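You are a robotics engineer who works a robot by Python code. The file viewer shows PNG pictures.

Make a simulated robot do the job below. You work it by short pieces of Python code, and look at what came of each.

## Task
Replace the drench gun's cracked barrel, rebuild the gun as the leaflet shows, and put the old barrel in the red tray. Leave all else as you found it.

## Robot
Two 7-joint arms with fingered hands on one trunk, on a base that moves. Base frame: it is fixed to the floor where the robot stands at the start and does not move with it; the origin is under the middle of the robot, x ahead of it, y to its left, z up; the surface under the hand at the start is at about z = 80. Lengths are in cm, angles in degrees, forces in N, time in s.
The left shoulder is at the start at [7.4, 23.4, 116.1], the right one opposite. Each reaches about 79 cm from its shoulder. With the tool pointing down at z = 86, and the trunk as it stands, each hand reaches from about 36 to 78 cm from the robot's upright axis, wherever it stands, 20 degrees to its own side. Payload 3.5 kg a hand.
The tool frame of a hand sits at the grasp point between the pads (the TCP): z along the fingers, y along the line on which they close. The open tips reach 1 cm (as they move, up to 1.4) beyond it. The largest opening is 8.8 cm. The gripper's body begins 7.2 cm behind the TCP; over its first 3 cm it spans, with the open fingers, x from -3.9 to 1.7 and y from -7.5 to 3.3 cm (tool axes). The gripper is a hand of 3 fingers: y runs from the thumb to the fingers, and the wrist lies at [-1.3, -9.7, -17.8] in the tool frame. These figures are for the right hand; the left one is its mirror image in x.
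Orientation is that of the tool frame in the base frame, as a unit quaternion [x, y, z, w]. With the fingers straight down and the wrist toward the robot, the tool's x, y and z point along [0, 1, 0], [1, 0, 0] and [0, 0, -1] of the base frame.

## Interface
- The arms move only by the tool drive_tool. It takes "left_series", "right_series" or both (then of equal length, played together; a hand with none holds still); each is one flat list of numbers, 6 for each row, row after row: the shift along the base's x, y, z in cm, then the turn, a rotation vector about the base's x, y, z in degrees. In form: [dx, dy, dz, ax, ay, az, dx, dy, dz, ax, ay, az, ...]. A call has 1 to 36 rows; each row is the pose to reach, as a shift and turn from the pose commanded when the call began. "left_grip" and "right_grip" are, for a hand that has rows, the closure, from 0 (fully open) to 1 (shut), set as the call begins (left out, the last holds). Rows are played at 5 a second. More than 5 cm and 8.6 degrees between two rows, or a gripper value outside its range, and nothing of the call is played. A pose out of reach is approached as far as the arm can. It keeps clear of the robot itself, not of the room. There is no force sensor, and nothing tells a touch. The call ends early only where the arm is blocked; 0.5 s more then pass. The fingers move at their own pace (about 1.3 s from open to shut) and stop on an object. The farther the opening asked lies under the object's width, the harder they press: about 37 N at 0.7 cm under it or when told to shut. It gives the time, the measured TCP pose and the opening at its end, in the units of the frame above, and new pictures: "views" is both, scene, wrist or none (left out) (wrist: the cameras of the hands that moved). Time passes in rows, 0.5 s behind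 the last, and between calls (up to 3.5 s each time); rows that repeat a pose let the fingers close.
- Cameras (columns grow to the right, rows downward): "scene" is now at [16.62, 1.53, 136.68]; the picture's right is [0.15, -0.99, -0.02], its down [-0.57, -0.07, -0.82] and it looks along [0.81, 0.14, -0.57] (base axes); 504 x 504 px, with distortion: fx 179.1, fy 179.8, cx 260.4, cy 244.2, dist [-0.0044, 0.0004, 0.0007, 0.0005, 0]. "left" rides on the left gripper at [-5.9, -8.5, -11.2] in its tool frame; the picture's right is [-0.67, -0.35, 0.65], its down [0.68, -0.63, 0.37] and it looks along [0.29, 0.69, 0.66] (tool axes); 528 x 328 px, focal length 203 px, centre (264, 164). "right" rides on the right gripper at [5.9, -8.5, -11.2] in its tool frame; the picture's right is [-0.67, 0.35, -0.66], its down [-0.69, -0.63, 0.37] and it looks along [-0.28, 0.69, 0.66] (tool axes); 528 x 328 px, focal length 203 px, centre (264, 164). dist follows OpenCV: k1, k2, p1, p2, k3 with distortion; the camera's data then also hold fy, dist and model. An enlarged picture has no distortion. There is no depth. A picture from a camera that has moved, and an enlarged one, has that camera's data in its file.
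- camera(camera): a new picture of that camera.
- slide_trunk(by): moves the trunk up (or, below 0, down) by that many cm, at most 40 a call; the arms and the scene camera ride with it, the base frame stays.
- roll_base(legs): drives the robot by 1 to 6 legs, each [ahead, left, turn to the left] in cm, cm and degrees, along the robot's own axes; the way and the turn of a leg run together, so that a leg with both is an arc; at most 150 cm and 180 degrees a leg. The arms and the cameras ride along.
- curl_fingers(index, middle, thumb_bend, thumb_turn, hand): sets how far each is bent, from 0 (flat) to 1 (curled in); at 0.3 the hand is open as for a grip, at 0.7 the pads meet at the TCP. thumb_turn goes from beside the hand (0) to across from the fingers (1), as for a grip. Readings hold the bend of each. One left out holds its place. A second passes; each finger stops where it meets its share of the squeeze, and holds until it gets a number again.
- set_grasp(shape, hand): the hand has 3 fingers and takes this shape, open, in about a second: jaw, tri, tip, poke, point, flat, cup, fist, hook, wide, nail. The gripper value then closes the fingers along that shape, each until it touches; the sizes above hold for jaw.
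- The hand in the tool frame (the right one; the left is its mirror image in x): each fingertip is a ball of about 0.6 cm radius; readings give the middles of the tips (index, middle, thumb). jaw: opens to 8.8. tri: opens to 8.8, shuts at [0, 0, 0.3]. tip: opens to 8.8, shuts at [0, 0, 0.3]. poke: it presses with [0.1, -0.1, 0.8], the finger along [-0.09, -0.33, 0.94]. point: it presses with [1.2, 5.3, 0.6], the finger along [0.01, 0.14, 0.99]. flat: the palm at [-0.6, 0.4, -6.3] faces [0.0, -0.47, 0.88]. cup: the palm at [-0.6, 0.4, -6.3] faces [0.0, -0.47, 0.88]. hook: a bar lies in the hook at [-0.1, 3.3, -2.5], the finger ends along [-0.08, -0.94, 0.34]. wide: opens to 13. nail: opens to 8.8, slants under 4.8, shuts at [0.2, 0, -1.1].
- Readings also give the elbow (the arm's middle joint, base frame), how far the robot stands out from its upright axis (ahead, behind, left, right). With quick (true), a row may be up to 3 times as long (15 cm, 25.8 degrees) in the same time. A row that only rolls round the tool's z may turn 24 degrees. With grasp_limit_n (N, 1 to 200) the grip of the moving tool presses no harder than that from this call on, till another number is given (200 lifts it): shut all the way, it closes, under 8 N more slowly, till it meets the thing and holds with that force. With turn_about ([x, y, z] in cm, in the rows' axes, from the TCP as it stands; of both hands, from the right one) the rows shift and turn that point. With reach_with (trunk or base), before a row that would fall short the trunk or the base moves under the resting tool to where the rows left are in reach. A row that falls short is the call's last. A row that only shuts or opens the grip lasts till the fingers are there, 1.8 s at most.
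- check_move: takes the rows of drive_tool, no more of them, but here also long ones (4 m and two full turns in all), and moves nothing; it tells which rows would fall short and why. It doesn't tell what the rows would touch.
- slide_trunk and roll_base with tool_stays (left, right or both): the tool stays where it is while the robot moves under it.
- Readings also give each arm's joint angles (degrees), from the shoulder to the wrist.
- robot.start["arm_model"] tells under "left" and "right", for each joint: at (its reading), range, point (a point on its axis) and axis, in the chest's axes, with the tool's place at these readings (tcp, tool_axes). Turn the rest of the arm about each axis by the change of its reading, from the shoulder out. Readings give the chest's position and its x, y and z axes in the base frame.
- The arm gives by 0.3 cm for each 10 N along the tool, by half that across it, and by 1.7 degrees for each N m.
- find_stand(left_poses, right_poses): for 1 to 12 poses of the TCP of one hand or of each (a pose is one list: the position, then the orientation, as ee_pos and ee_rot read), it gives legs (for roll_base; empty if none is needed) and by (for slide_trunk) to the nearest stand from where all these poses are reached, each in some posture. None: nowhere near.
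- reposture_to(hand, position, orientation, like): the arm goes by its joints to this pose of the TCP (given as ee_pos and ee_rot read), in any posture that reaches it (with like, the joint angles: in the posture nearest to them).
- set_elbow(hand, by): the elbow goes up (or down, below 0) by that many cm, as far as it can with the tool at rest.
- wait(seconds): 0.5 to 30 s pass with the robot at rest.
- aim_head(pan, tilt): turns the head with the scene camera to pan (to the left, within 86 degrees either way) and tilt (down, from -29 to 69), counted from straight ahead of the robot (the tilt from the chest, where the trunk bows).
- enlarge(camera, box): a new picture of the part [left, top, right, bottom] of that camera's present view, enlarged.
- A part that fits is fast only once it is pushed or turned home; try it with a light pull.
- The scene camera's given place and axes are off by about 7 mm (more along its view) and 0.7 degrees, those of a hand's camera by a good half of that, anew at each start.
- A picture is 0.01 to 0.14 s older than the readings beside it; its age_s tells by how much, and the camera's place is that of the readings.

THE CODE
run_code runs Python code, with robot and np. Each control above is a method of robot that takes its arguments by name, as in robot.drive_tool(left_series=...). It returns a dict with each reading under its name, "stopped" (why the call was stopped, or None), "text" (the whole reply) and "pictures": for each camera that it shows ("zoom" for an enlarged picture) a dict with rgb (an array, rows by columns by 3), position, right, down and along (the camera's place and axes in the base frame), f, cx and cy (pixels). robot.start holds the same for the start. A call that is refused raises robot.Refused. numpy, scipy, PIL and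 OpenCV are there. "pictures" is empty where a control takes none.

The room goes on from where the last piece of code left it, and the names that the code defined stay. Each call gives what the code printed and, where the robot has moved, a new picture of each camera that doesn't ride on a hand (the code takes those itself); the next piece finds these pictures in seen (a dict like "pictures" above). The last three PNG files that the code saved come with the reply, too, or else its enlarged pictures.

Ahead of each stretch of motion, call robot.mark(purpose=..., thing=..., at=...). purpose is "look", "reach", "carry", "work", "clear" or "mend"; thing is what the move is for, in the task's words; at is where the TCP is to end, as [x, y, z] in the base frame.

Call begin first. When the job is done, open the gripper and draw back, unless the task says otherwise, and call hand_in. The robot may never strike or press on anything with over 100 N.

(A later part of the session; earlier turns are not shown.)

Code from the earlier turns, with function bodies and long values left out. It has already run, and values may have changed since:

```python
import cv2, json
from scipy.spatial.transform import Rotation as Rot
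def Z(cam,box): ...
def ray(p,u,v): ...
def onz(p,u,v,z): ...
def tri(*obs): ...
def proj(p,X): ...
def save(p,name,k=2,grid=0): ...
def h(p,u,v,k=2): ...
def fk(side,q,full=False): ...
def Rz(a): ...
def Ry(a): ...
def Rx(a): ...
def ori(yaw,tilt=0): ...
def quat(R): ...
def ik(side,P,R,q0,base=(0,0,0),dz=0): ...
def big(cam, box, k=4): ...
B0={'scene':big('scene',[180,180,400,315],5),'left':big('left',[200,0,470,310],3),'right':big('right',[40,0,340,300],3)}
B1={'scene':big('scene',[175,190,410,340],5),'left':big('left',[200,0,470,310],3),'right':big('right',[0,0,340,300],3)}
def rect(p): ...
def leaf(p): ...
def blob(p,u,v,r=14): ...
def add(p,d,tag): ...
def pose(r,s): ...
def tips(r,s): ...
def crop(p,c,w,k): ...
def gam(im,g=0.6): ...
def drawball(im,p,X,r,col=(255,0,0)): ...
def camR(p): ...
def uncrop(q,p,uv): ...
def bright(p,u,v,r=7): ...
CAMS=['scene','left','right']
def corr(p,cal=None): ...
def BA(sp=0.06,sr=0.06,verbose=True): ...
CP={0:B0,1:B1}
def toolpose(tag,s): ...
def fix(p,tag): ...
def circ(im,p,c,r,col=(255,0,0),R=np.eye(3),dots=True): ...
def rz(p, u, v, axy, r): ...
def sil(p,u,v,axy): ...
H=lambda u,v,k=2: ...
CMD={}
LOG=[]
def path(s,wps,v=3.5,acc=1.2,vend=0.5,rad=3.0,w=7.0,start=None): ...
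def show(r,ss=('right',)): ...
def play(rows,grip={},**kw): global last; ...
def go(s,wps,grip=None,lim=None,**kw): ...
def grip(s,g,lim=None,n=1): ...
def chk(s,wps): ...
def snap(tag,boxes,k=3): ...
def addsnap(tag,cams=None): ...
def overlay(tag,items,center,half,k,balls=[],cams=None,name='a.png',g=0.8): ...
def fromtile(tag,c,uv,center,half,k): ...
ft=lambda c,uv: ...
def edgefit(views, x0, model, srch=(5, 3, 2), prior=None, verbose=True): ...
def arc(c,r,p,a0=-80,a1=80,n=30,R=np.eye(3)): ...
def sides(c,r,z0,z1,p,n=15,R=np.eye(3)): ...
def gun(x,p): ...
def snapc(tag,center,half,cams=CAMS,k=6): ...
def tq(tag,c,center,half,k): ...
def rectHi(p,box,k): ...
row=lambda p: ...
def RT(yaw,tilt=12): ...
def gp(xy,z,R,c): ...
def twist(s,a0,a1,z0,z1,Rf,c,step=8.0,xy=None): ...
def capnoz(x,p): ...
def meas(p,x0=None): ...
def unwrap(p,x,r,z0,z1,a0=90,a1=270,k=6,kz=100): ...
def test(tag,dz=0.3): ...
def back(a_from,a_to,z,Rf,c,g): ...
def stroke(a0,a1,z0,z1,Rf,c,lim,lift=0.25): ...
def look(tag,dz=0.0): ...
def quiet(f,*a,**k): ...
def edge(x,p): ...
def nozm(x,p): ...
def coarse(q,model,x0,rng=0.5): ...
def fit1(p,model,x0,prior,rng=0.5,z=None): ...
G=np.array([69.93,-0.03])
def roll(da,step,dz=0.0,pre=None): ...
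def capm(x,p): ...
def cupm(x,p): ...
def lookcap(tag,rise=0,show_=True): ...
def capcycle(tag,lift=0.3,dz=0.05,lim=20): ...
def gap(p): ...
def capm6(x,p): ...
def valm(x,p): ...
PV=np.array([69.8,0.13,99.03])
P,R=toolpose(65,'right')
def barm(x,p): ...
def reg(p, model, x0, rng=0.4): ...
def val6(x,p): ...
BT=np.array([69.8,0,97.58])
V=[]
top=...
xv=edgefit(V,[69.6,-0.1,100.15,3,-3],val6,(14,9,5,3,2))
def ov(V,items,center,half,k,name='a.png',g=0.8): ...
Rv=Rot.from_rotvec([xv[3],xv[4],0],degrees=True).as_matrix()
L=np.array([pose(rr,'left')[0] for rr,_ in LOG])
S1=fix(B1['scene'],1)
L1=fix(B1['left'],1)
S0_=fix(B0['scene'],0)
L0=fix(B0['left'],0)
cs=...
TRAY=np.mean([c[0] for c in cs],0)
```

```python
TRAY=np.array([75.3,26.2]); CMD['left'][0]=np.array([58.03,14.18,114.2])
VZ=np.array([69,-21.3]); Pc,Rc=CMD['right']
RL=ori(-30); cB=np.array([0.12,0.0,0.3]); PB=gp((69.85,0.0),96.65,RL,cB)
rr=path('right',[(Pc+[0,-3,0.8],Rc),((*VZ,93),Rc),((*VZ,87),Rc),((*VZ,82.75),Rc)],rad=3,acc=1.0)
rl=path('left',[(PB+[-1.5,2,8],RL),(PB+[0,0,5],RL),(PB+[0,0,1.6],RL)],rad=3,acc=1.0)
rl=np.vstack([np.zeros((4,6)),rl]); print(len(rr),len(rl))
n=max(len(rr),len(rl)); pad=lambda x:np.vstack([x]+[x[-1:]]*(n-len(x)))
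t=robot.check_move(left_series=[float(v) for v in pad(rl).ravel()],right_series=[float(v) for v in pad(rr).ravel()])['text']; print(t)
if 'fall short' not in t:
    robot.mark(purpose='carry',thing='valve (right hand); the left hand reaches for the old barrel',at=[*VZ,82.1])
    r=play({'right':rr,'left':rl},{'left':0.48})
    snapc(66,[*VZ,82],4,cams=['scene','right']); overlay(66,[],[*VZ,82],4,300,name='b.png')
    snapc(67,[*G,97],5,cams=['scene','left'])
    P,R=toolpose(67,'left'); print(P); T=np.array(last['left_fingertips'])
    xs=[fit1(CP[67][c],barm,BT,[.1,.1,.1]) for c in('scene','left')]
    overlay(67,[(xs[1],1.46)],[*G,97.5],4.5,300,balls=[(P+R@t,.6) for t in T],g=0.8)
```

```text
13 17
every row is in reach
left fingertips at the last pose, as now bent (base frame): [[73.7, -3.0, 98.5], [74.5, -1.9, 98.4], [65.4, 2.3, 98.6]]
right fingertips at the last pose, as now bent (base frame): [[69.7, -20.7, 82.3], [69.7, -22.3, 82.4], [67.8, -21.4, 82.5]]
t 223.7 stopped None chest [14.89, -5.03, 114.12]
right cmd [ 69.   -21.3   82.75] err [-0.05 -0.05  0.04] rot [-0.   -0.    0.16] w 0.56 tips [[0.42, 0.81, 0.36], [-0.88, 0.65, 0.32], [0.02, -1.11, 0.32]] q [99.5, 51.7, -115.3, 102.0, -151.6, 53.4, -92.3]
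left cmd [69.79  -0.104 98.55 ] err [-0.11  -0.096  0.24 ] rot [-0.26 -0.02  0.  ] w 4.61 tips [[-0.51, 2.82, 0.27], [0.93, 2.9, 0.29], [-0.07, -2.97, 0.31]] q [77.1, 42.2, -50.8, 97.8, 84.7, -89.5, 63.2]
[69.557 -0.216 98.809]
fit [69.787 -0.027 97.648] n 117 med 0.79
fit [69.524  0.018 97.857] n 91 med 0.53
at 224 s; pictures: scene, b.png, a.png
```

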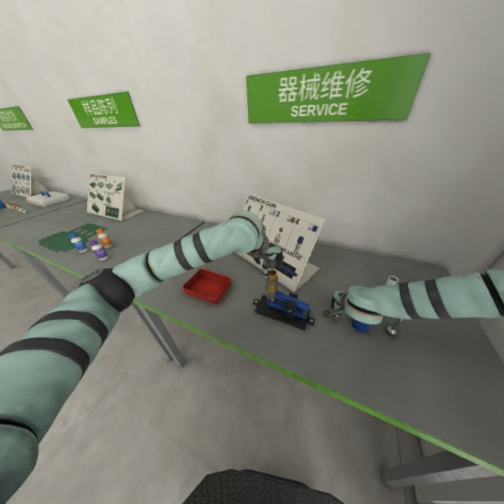

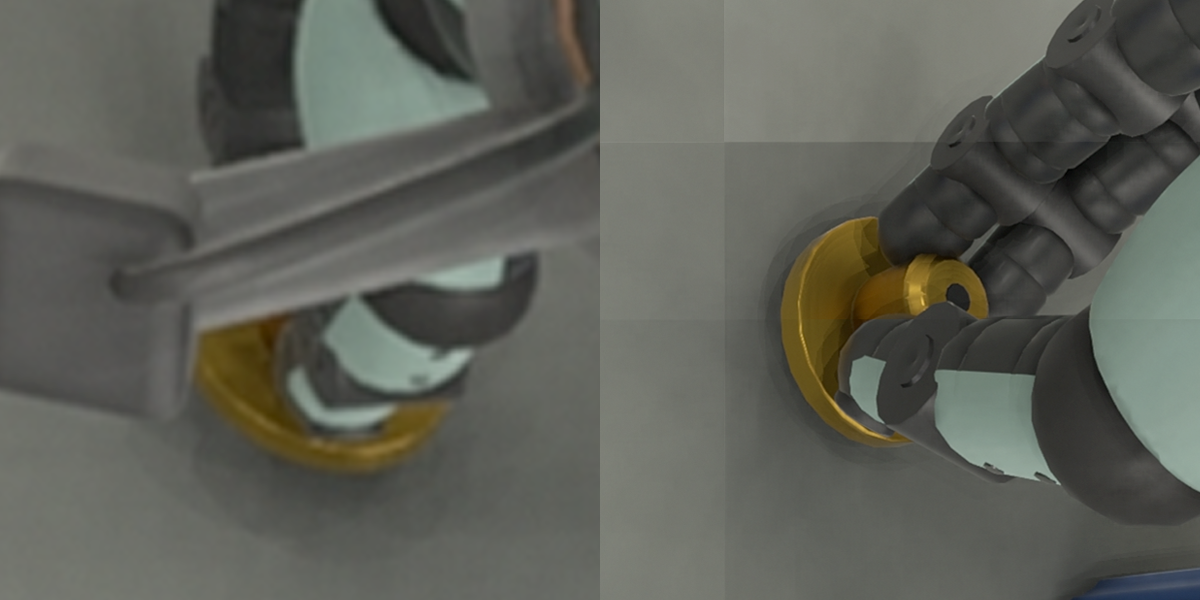

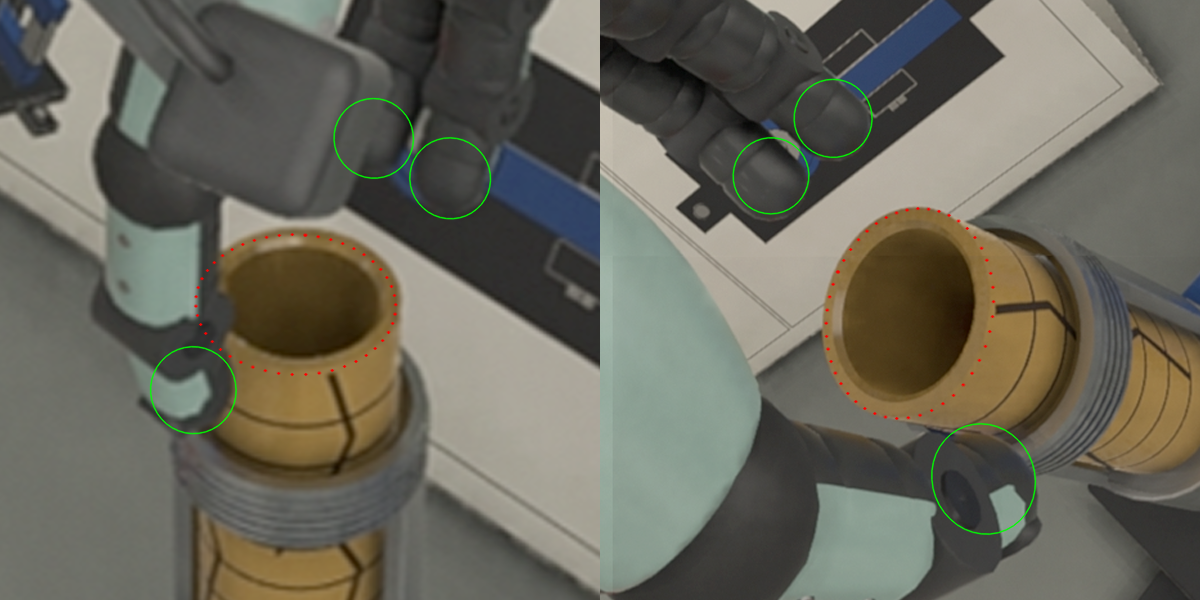

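```python
robot.mark(purpose='reach',thing='old barrel (left hand); the right hand sets the valve down',at=list(CMD['left'][0]+[0.06,0.1,-1.8]))
t=np.array([0.25,0.55,0.8,1.0])[:,None]
r=play({'right':t*[0,0,-0.68,0,0,0],'left':t*[0.06,0.1,-1.8,0,0,0]})
r=play({'right':np.zeros((1,6))},{'right':0.62})
r=play({'left':np.zeros((1,6))},{'left':1},grasp_limit_n=15)
snapc(68,[*VZ,81.5],4,cams=['scene','right']); 
for c in('scene','right'): fit1(CP[68][c],val6,[*VZ,81.2,0,0],[.1,.1,.1,5,5])
print(toolpose(68,'right')[0])
overlay(68,[],[*VZ,81.5],4,300,name='b.png')
robot.mark(purpose='work',thing='old barrel',at=list(CMD['left'][0]+[0,0,0.9]))
r=play({'left':[[0,0,z,0,0,0] for z in(0.25,0.55,0.9)]})
snapc(69,[*G,95],7,cams=['scene','left']); overlay(69,[],[*G,95.5],6,300,g=0.8)
```

```text
t 224.9 stopped None chest [14.87, -5.04, 114.12]
right cmd [ 69.   -21.3   82.07] err [0.1  0.09 0.11] rot [-0.   -0.    0.16] w 0.56 tips [[0.42, 0.81, 0.36], [-0.88, 0.65, 0.32], [0.02, -1.11, 0.32]] q [98.6, 51.2, -115.3, 101.4, -152.4, 53.3, -91.8]
left cmd [69.85  -0.004 96.75 ] err [-0.11   0.064  0.04 ] rot [-0.26 -0.02  0.  ] w 4.61 tips [[-0.51, 2.82, 0.27], [0.93, 2.9, 0.29], [-0.07, -2.97, 0.31]] q [74.9, 41.9, -51.3, 97.7, 82.0, -87.5, 62.1]
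t 226.5 stopped None chest [14.89, -5.04, 114.12]
right cmd [ 69.   -21.3   82.07] err [0.1  0.1  0.08] rot [-0.   -0.    0.16] w 3.07 tips [[0.46, 2.23, 0.37], [-0.89, 2.22, 0.31], [0.01, -2.27, 0.37]] q [98.6, 51.1, -115.3, 101.4, -152.4, 53.3, -91.8]
t 228.0 stopped None chest [14.92, -5.06, 114.12]
left cmd [69.85  -0.004 96.75 ] err [-0.02  -0.036  0.17 ] rot [-0.26 -0.02  0.  ] w 2.38 tips [[-0.57, 1.72, 0.36], [0.91, 1.73, 0.31], [-0.13, -1.78, 0.15]] q [75.0, 41.8, -51.3, 97.7, 82.0, -87.5, 62.1]
fit [ 68.748 -21.694  80.801   1.571  -2.872] n 77 med 0.66
fit [ 68.763 -21.498  81.167  -0.135   1.3  ] n 76 med 0.39
[ 69.018 -21.404  82.102]
t 229.0 stopped None chest [14.91, -5.04, 114.12]
left cmd [69.85  -0.004 97.65 ] err [-0.07  -0.166  0.19 ] rot [-0.3  -0.17  0.16] w 2.11 tips [[-0.57, 1.72, 0.36], [1.02, 1.78, 0.3], [-0.01, -1.8, 0.22]] q [76.1, 42.0, -51.0, 97.7, 83.3, -88.4, 62.5]
at 229 s; pictures: scene, b.png, a.png
```

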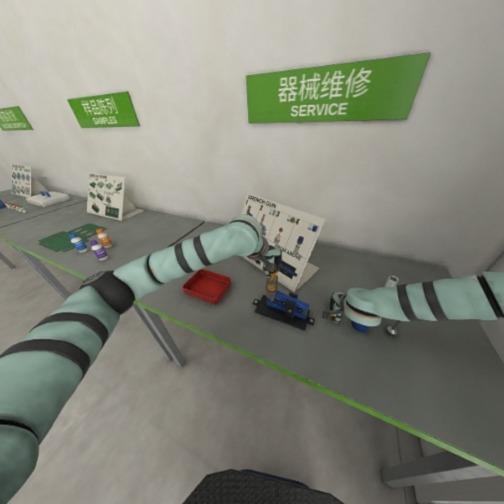

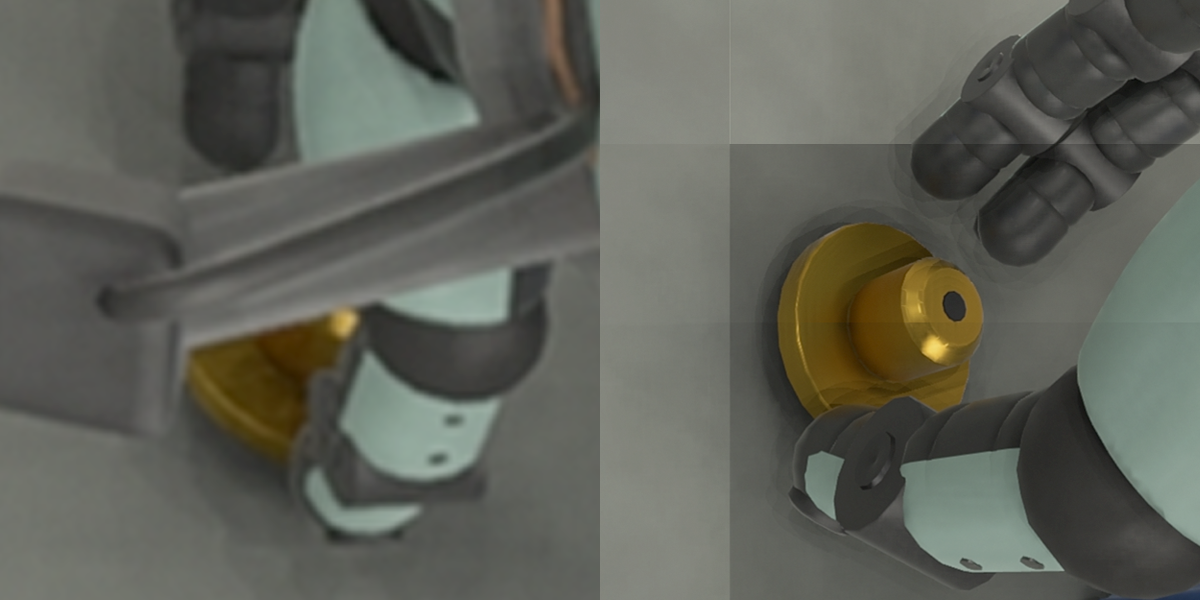

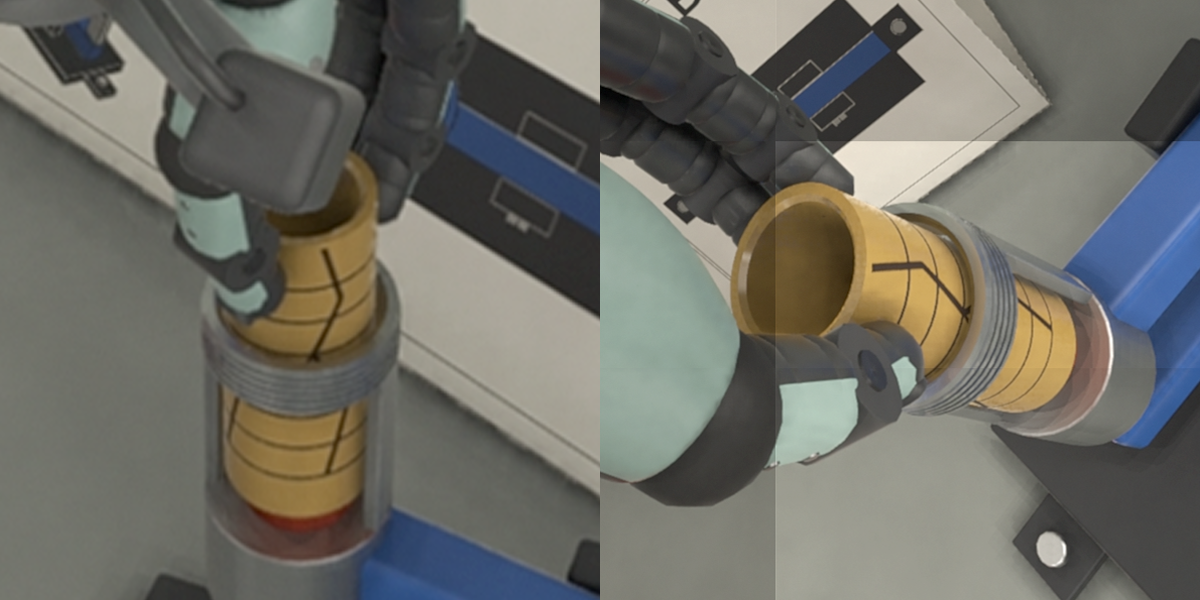

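```python
NB=np.array([82.5,-43.2]); RB=ori(-25); cR=np.array([-0.12,0,0.3]); PNB=gp(NB,86.65,RB,cR)
Pl,Rl=CMD['left']; Pc,Rc=CMD['right']; PARK=np.array([64.5,22,105.5])
up=np.array([[0,0,z,0,0,0] for z in(0.5,1.2,2.1,3.1,4.2,5.4)])
rl=path('left',[(Pl+[0,0,8],Rl),(PARK,Rl)],start=(Pl+[0,0,5.4],Rl),rad=2.5,acc=1.0); rl[:,2]+=5.4; rl=np.vstack([up,rl])
rr=path('right',[(Pc+[0,0,9],Rc),(PNB+[-2,3,8.5],RB),(PNB+[0,0,5],RB),(PNB+[0,0,1.7],RB)],rad=3,acc=1.0)
n=max(len(rr),len(rl)); print(len(rr),len(rl))
t=robot.check_move(left_series=[float(v) for v in pad(rl).ravel()],right_series=[float(v) for v in pad(rr).ravel()])['text']; print(t)
if 'fall short' not in t:
    robot.mark(purpose='reach',thing='new barrel (right hand); the left hand draws the old barrel out',at=list(PNB))
    r=play({'right':rr,'left':rl},{'right':0.46})
    def newb(x,p):
        c=lambda z:np.array([x[0],x[1],x[2]+z])
        return [arc(c(0),1.46,p,-170,170,50),arc(c(0),1.17,p,-170,170,50),arc(c(-7.45),1.46,p,-70,70,30)]+sides(c(0),1.46,-7,-0.2,p,20)
    snapc(70,[*NB,85],7,cams=['scene','right'])
    P,R=toolpose(70,'right'); print(P); T=np.array(last['right_fingertips'])
    xs=[fit1(CP[70][c],newb,[*NB,87.6],[.3,.3,.3]) for c in('scene','right')]
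    overlay(70,[(xs[1],1.46),(xs[1]-[0,0,7.45],1.46)],[*NB,85.5],6,300,balls=[(P+R@t,.6) for t in T],g=0.8)
    snapc(71,[*G,93],7,cams=['scene','left']); overlay(71,[],[*G,93],5,330,g=0.8,name='b.png')
```

```text
16 17
every row is in reach
left fingertips at the last pose, as now bent (base frame): [[65.6, 20.7, 105.3], [66.4, 22.0, 105.3], [62.9, 22.9, 105.4]]
right fingertips at the last pose, as now bent (base frame): [[84.8, -43.6, 88.2], [84.1, -44.9, 88.3], [80.4, -42.1, 88.3]]
t 233.6 stopped None chest [14.82, -4.92, 114.29]
right cmd [ 82.551 -43.091  88.65 ] err [ 0.019 -0.029  0.05 ] rot [-0.06  0.1  -0.07] w 4.57 tips [[0.49, 2.99, 0.35], [-0.98, 2.95, 0.29], [-0.02, -2.95, 0.28]] q [95.6, 54.8, -113.1, 57.2, -108.1, 44.8, -129.8]
left cmd [ 64.5  22.  105.5] err [-0.19 -0.07  0.28] rot [0.2  0.11 0.  ] w 2.12 tips [[-0.48, 1.63, 0.32], [0.94, 1.64, 0.29], [-0.01, -1.8, 0.22]] q [59.6, 78.3, -29.0, 110.3, 110.2, -86.4, 40.3]
[ 82.494 -43.043  88.624]
fit [ 82.591 -43.231  87.571] n 132 med 0.47
fit [ 82.509 -43.084  87.656] n 136 med 0.76
at 234 s; pictures: scene, a.png, b.png
```

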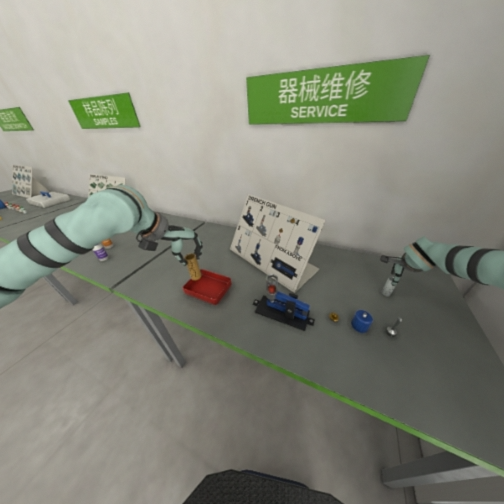

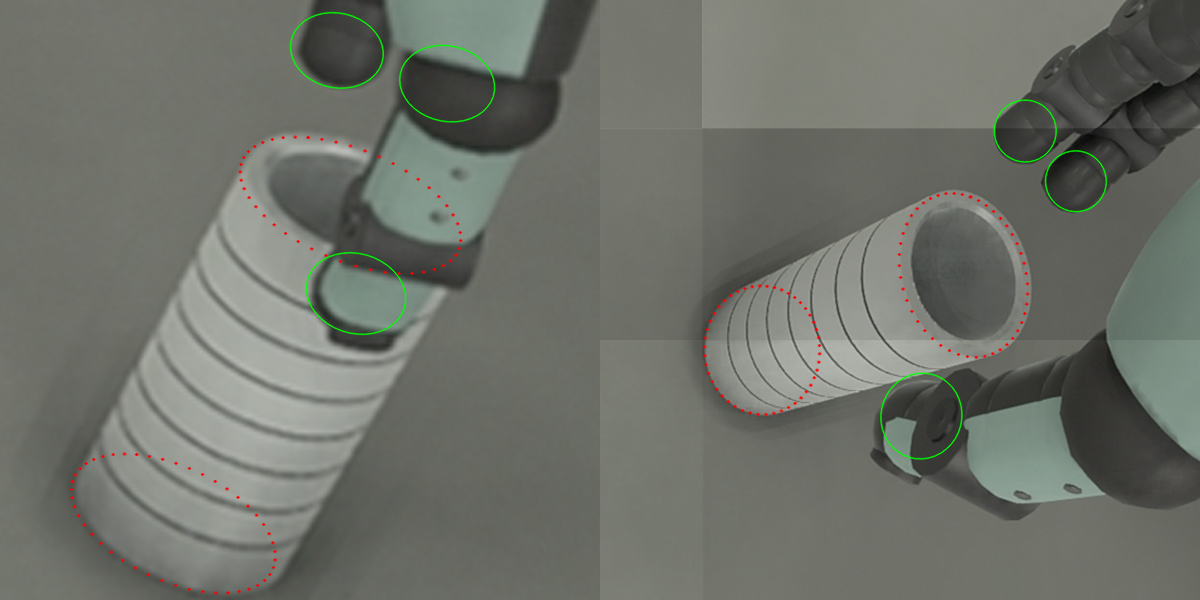

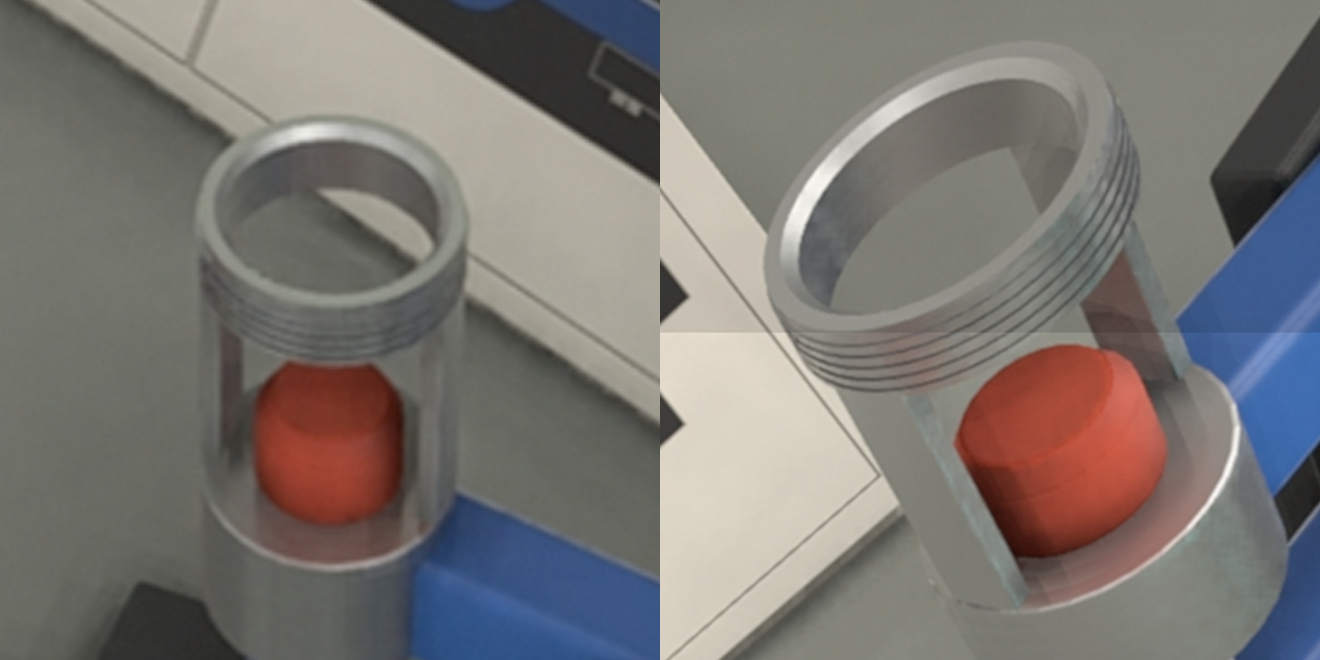

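```python
r=go('right',[(CMD['right'][0]+[0.06,0.07,-1.64],RB)],v=0.7,vend=0.35)
r=grip('right',1,lim=14)
RI=ori(25); PI=gp(G,0,RI,cR); PI[2]=103.2
Pc,Rc=CMD['right']
robot.mark(purpose='carry',thing='new barrel',at=[PI[0],PI[1],97])
r=go('right',[(Pc+[0,0,5],Rc),((75,-30,103),ori(-12)),(PI+[0,-4,2.5],RI),(PI,RI)],rad=3.5,acc=0.9)
def ringm(x,p):
    c=lambda z:np.array([x[0],x[1],x[2]+z])
    return [arc(c(-1.0),1.95,p,-70,70,30),arc(c(0),1.72,p,-90,90,30),arc(c(-5.28),1.91,p,-70,60,30),arc(c(-7.7),1.91,p,-70,30,20)]+sides(c(0),1.95,-0.9,-0.1,p,6)+sides(c(0),1.91,-7.5,-5.4,p,10)
def bar6(x,p):
    # x[:3]: middle of the barrel's foot
    R=Rot.from_rotvec([x[3],x[4],0],degrees=True).as_matrix(); c=lambda z:x[:3]+R[:,2]*z
    return [arc(c(0),1.46,p,-75,75,40,R),arc(c(7.45),1.46,p,-170,170,40,R),arc(c(7.45),1.17,p,-170,170,40,R)]+sides(c(0),1.46,0.1,7.2,p,40,R=R)
snapc(72,[*G,96.5],9)
RG=np.array([*G,95.43])
V=[]
for c in CAMS:
    q,x=reg(CP[72][c],ringm,RG); V.append(q); print(c,x)
for q in V:
    x1,s=coarse(q,bar6,np.array([*G,96.4,0,0]),0.6); edgefit([q],x1,bar6,(8,5,3,2),prior=[.3,.3,.1,4,4])
xb=edgefit(V,x1,bar6,(12,8,5,3,2)); Rb_=Rot.from_rotvec([xb[3],xb[4],0],degrees=True).as_matrix()
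ov(V,[(RG,1.72),(RG-[0,0,1],1.95),(RG-[0,0,5.28],1.91),(xb[:3],1.46,Rb_),(xb[:3]+7.45*Rb_[:,2],1.46,Rb_)],[*G,97.5],7.5,330)
```

```text
t 234.7 stopped None chest [14.81, -4.91, 114.29]
right cmd [ 82.611 -43.021  87.01 ] err [-0.071 -0.109 -0.08 ] rot [-0.1  -0.06  0.09] w 4.57 tips [[0.49, 2.99, 0.35], [-0.98, 2.95, 0.29], [-0.02, -2.95, 0.28]] q [93.7, 53.5, -112.9, 55.6, -108.4, 43.4, -128.8]
t 236.4 stopped None chest [14.82, -4.91, 114.29]
right cmd [ 82.611 -43.021  87.01 ] err [-0.071 -0.119 -0.09 ] rot [ 0.    0.   -0.07] w 2.12 tips [[0.49, 1.63, 0.39], [-0.93, 1.68, 0.38], [0.0, -1.79, 0.2]] q [93.7, 53.5, -112.9, 55.6, -108.4, 43.4, -128.8]
t 241.7 stopped None chest [14.91, -4.73, 114.01]
right cmd [ 69.879   0.079 103.2  ] err [-0.049 -0.019 -0.07 ] rot [ 0.06  0.1  -0.25] w 2.03 tips [[0.5, 1.52, 0.4], [-1.02, 1.71, 0.31], [0.0, -1.79, 0.2]] q [122.4, 34.7, -102.3, 86.0, -107.9, 55.1, -134.9]
scene [69.873 -0.032 95.467]
left [69.766  0.084 95.406]
right [69.829 -0.129 95.298]
fit [68.888 -0.355 97.294 -0.254 -1.515] n 155 med 0.35
fit [69.49   0.146 96.776 -2.19  -0.406] n 139 med 0.27
fit [69.831 -0.269 96.504 -0.65  -1.971] n 107 med 0.43
fit [69.828 -0.272 96.288 -0.502  0.449] n 346 med 0.58
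at 242 s; pictures: scene, a.png
```

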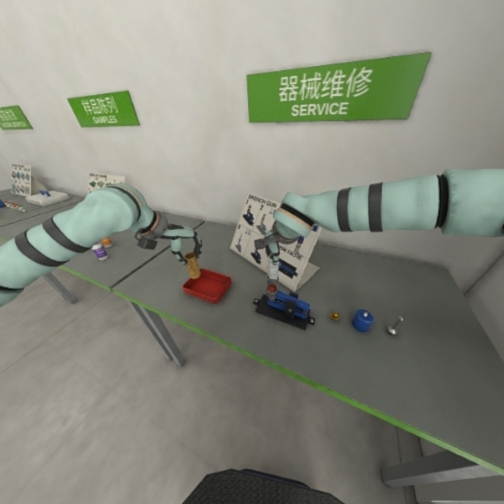

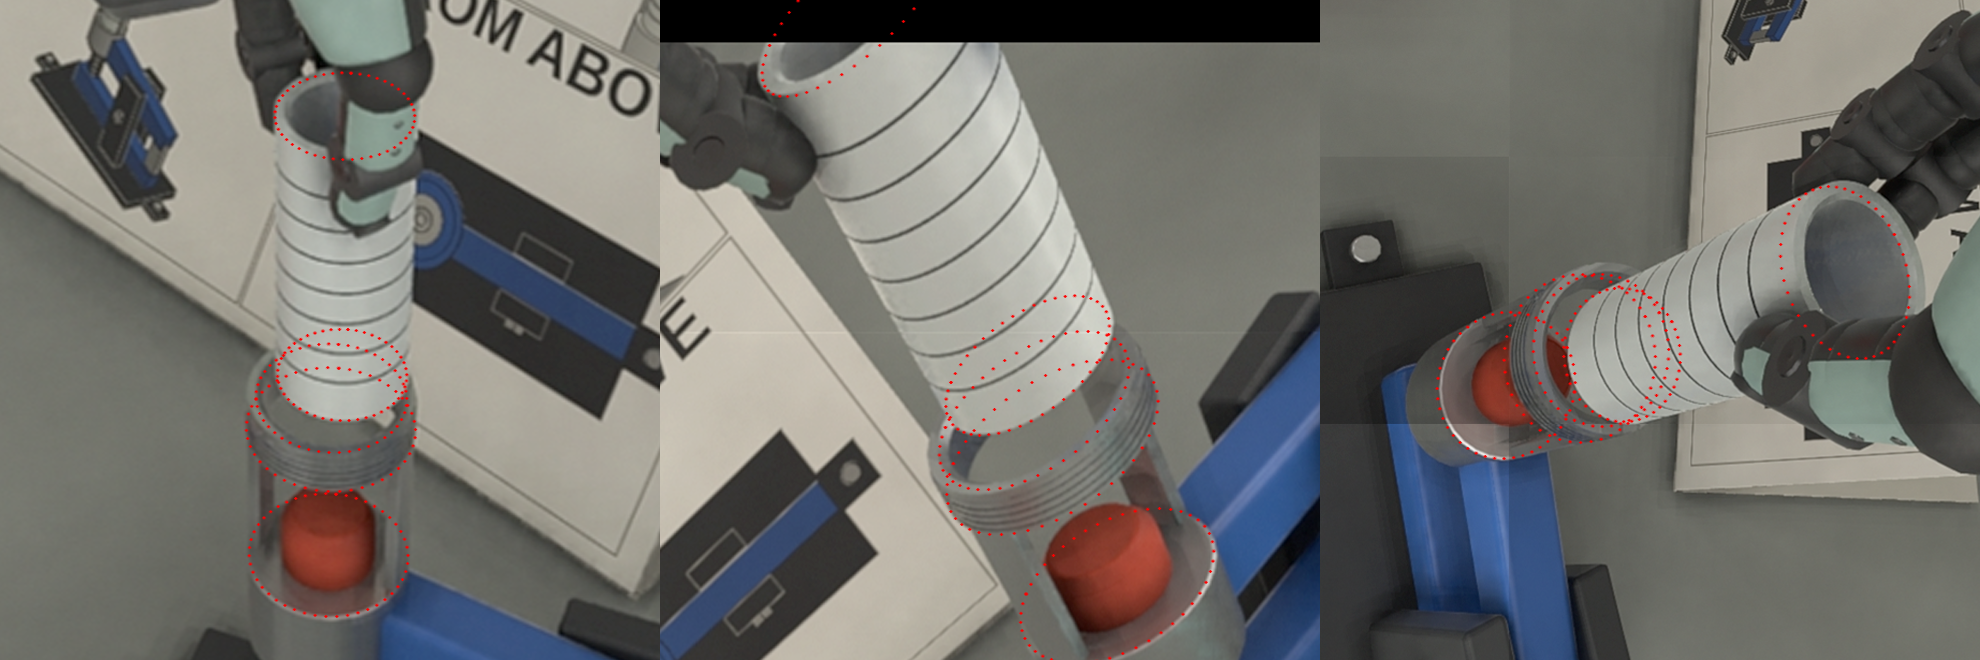

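```python
rows=np.array([[0.07,0.16,-0.15],[0.1,0.23,-0.45],[0.1,0.23,-0.85],[0.1,0.23,-1.3],[0.1,0.23,-1.9],[0.1,0.23,-2.6],[0.1,0.23,-3.2],[0.1,0.23,-3.6]])
r=play({'right':np.c_[rows,np.zeros((len(rows),3))]})
snapc(73,[*G,95],8)
V=[reg(CP[73][c],ringm,RG)[0] for c in CAMS]
xb=edgefit(V,[*G,92.7,0,0],bar6,(10,7,5,3,2)); Rb_=Rot.from_rotvec([xb[3],xb[4],0],degrees=True).as_matrix()
ov(V,[(xb[:3],1.46,Rb_),(xb[:3]+7.45*Rb_[:,2],1.46,Rb_)],[*G,95],6.5,300)
```

```text
t 243.6 stopped None chest [14.92, -4.73, 114.01]
right cmd [69.979  0.309 99.6  ] err [-0.139  0.001  0.05 ] rot [ 0.06  0.1  -0.25] w 2.04 tips [[0.44, 1.61, 0.28], [-0.93, 1.57, 0.25], [0.07, -1.86, 0.33]] q [119.4, 32.9, -103.9, 86.4, -112.3, 52.4, -130.0]
fit [69.975 -0.062 92.785  0.423 -0.792] n 281 med 0.72
at 244 s; pictures: scene, a.png
```

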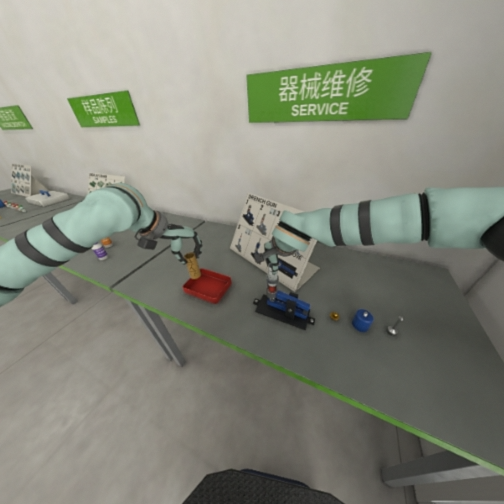

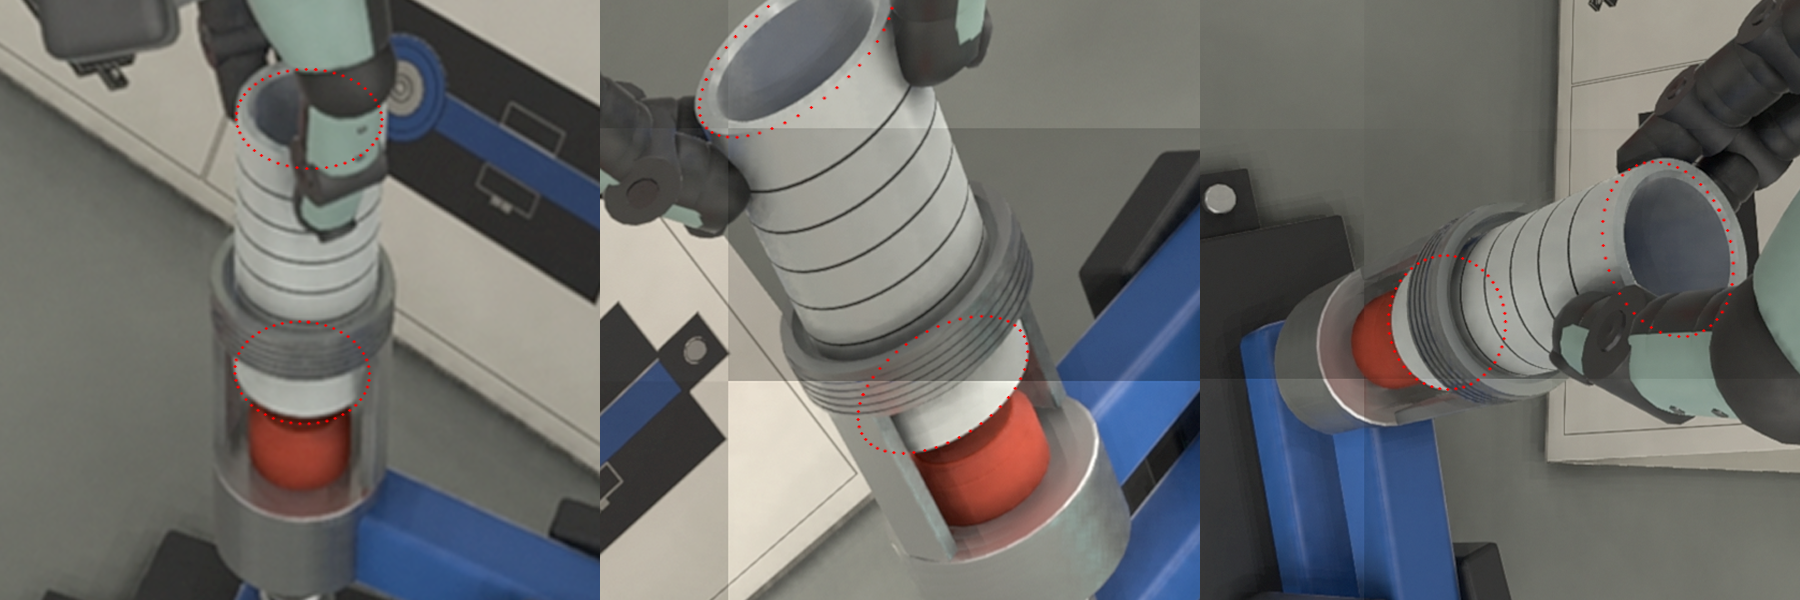

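```python
robot.mark(purpose='work',thing='new barrel',at=list(CMD['right'][0]+[0,0,-2.95]))
r=play({'right':[[0,0,z,0,0,0] for z in(-0.3,-0.7,-1.1,-1.55,-2.0,-2.4,-2.7,-2.95)]})
snapc(74,[*G,94],7)
V=[reg(CP[74][c],ringm,RG)[0] for c in CAMS]
ov(V,[([*G,90.15],1.46),([*G,97.62],1.46)],[*G,94],5.5,320)
```

```text
t 245.5 stopped None chest [14.85, -4.81, 114.13]
right cmd [69.979  0.309 96.65 ] err [-0.049 -0.099  0.14 ] rot [ 0.16  0.04 -0.25] w 2.05 tips [[0.44, 1.61, 0.28], [-0.93, 1.57, 0.25], [0.07, -1.86, 0.33]] q [116.8, 31.5, -105.0, 86.2, -115.9, 50.5, -126.2]
at 246 s; pictures: scene, a.png
```

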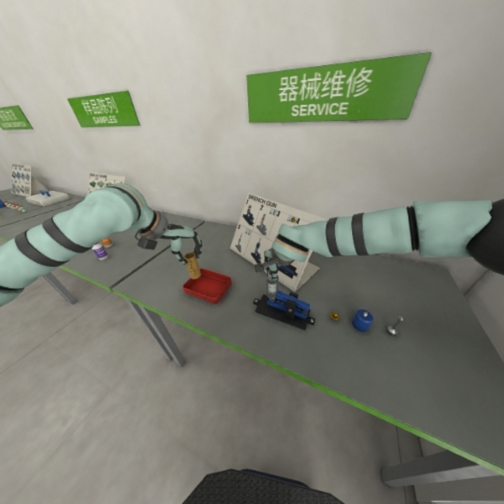

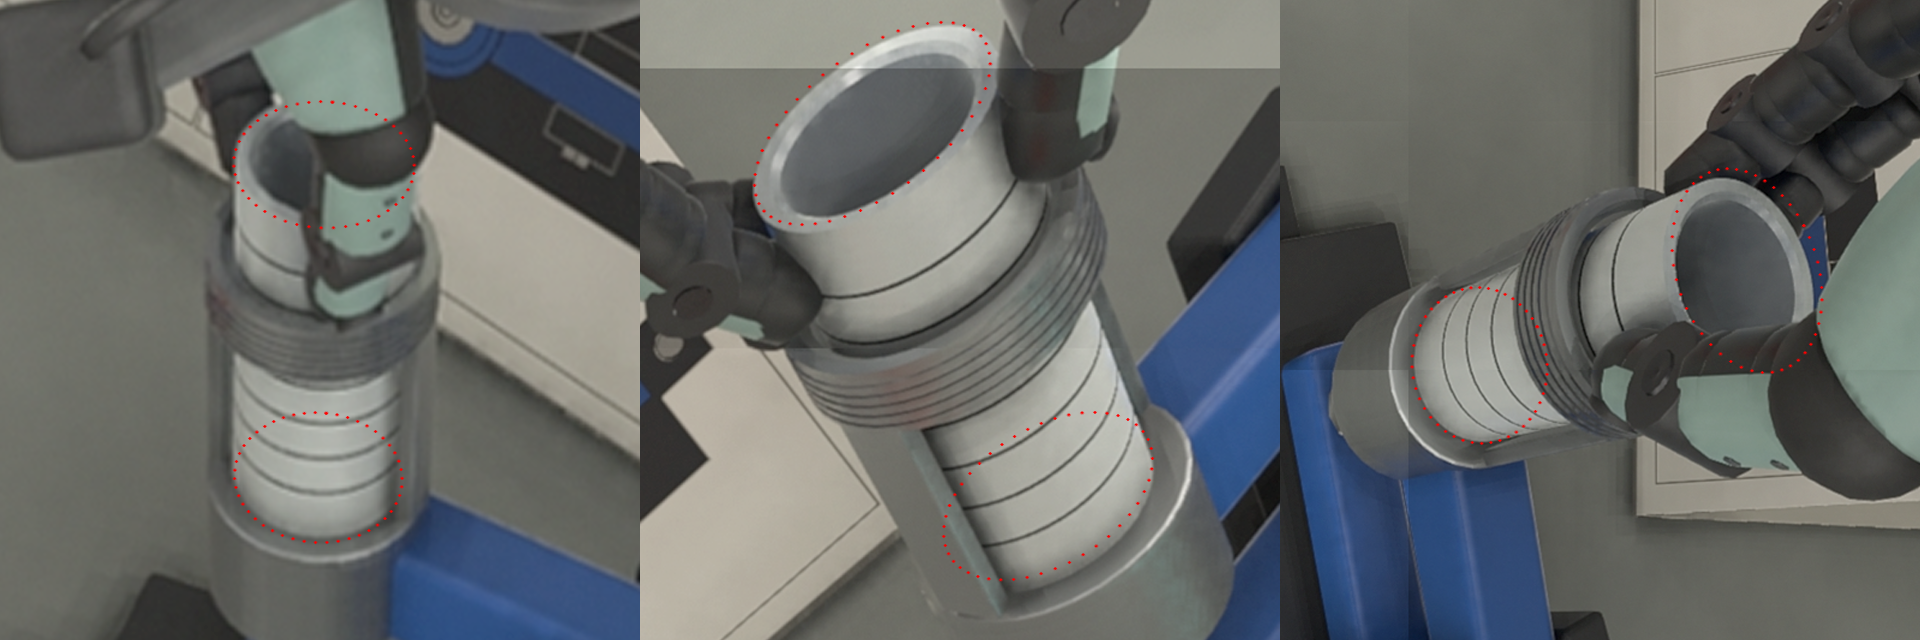

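```python
robot.mark(purpose='clear',thing='new barrel',at=list(CMD['right'][0]+[0,0,4]))
r=grip('right',0.55,n=1)
Pc,Rc=CMD['right']; PV2=np.array([68.68,-21.28,82.1])
robot.mark(purpose='reach',thing='valve',at=list(PV2))
r=go('right',[(Pc+[0,0,4.5],Rc),((69,-19,96),ori(3)),(PV2+[0,0,5],ori(0)),(PV2+[0,0,1.2],ori(0))],rad=3,acc=1.1)
snapc(75,[*VZ,81.5],4,cams=['scene','right'])
P,R=toolpose(75,'right'); T=np.array(last['right_fingertips']); print(P)
xs=[fit1(CP[75][c],valm,[68.75,-21.45,81.15],[.1,.1,.1]) for c in('scene','right')]; print('rel',xs[1]-P)
overlay(75,[(xs[1],1.47)],[*VZ,82],4,300,balls=[(P+R@t,.6) for t in T])
snapc(76,[*G,95],6,cams=['scene','left']); V=[reg(CP[76][c],ringm,RG)[0] for c in('scene','left')]
def topm(x,p): return [arc(x[:3],1.46,p,-170,170,50),arc(x[:3],1.17,p,-170,170,50)]+sides(x[:3],1.46,-1.5,-0.2,p,10)
xt=edgefit(V,[*G,97.55],topm,(8,5,3,2)); ov(V,[(xt,1.46),(xt,1.17)],[*G,95.5],4.5,280,name='b.png')
```

```text
t 246.9 stopped None chest [14.83, -4.75, 114.11]
right cmd [69.979  0.309 96.65 ] err [-0.049 -0.029  0.01 ] rot [ 0.22  0.13 -0.25] w 3.92 tips [[0.49, 2.6, 0.29], [-1.05, 2.63, 0.28], [0.0, -2.7, 0.2]] q [116.7, 31.5, -105.1, 86.3, -116.1, 50.4, -126.1]
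t 250.2 stopped None chest [14.81, -4.94, 114.02]
right cmd [ 68.68 -21.28  83.3 ] err [ 0.02 -0.05  0.08] rot [-0.   -0.16  0.  ] w 3.95 tips [[0.49, 2.6, 0.29], [-1.05, 2.63, 0.28], [0.0, -2.7, 0.2]] q [101.0, 52.5, -116.3, 103.5, -151.5, 53.6, -91.6]
[ 68.766 -21.566  83.328]
fit [ 68.572 -22.008  80.777] n 74 med 0.68
fit [ 68.809 -21.524  81.198] n 92 med 0.47
rel [ 0.043  0.042 -2.13 ]
fit [69.885 -0.015 97.559] n 100 med 0.76
at 250 s; pictures: scene, a.png, b.png
```

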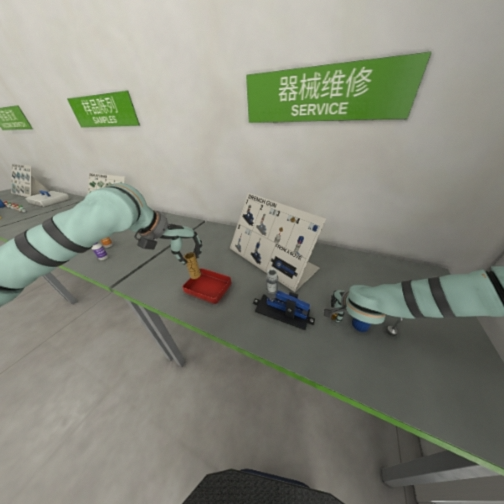

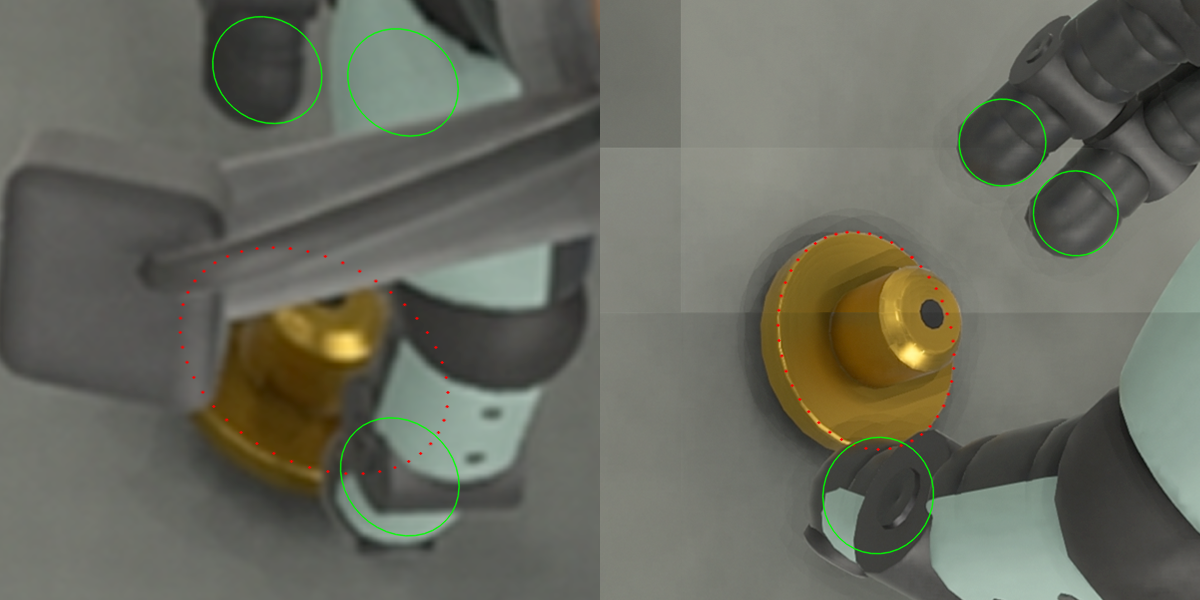

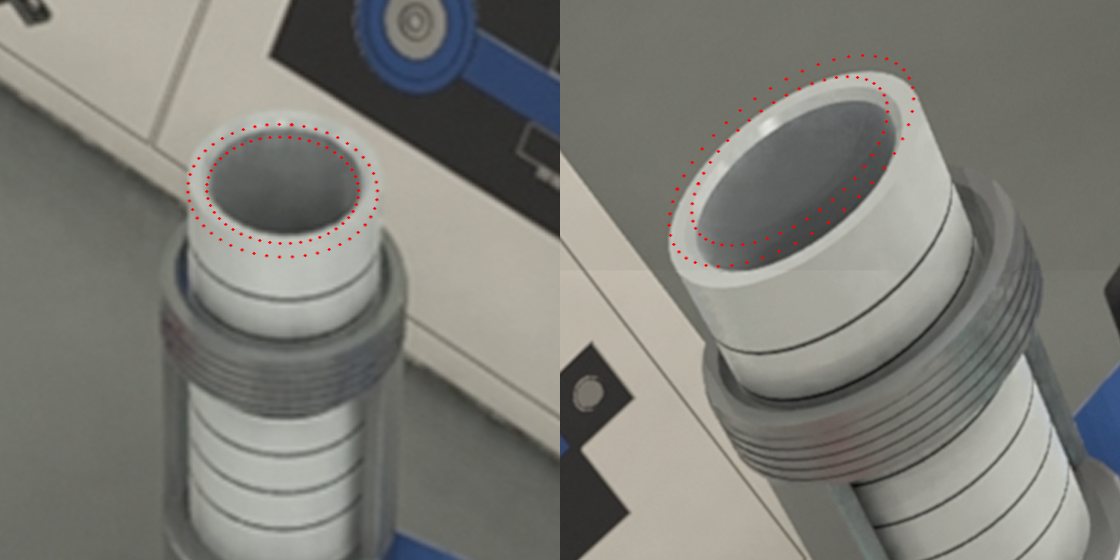

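```python
r=play({'right':path('right',[(CMD['right'][0]+[-0.04,0.15,-1.18],ori(0))],v=0.5,vend=0.3)},{'right':0.72})
r=grip('right',1,lim=8)
Pc,Rc=CMD['right']; cV=np.array([-0.13,-0.05,0]); PI=gp(G,100.3,RI,cV)
robot.mark(purpose='carry',thing='valve',at=[PI[0],PI[1],99.0])
r=go('right',[(Pc+[0,0,14],Rc),((69.6,-7,102),ori(20)),(PI+[0,0,1.8],RI),(PI,RI)],rad=3.5,acc=0.9)
snapc(77,[*G,97],6)
def barm2(x,p):
    c=lambda z:np.array([x[0],x[1],x[2]+z])
    return [arc(c(0),1.46,p,-80,80,30),arc(c(-1.19),1.46,p,-70,70,30),arc(c(-2.2-1.0),1.95,p,-70,70,30)]+sides(c(0),1.46,-1.2,-0.1,p,10)+sides(c(0),1.95,-3.1,-2.3,p,8)
BT=np.array([*G,97.6]); V=[]
for c in CAMS:
    q,x=reg(CP[77][c],barm2,BT,0.3); V.append(q); print(c,x)
xv=edgefit(V,[*G,99.35,0,0],val6,(14,9,5,3,2)); Rv=Rot.from_rotvec([xv[3],xv[4],0],degrees=True).as_matrix()
ov(V,[(BT,1.46),(BT-[0,0,1.19],1.46),(xv[:3],1.47,Rv),(xv[:3]+1.27*Rv[:,2],.17,Rv)],[*G,98.3],3.2,320)
```

```text
t 251.2 stopped None chest [14.82, -4.94, 114.02]
right cmd [ 68.64 -21.13  82.12] err [ 0.04 -0.16  0.07] rot [-0.   -0.16  0.08] w 2.37 tips [[0.46, 1.45, 0.25], [-0.95, 1.71, 0.31], [0.04, -1.54, 0.2]] q [99.4, 51.4, -116.2, 102.6, -153.2, 53.6, -90.5]
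t 252.5 stopped None chest [14.82, -4.95, 114.02]
right cmd [ 68.64 -21.13  82.12] err [ 0.04 -0.18  0.06] rot [-0.   -0.16  0.08] w 0.86 tips [[0.56, 0.96, 0.34], [-0.96, 0.8, 0.3], [0.01, -1.11, 0.23]] q [99.4, 51.4, -116.2, 102.6, -153.2, 53.6, -90.4]
t 256.1 stopped None chest [14.87, -4.87, 114.1]
right cmd [ 69.92    0.109 100.3  ] err [-0.15  -0.049  0.   ] rot [-0.    0.   -0.25] w 0.75 tips [[0.56, 0.96, 0.34], [-0.96, 0.8, 0.3], [0.01, -1.11, 0.23]] q [120.6, 33.4, -104.5, 86.7, -110.9, 52.1, -130.5]
scene [69.957 -0.031 97.649]
left [69.716  0.194 97.75 ]
right [69.982 -0.13  97.611]
fit [69.854 -0.074 99.301  0.418  1.953] n 255 med 0.53
at 256 s; pictures: scene, a.png
```

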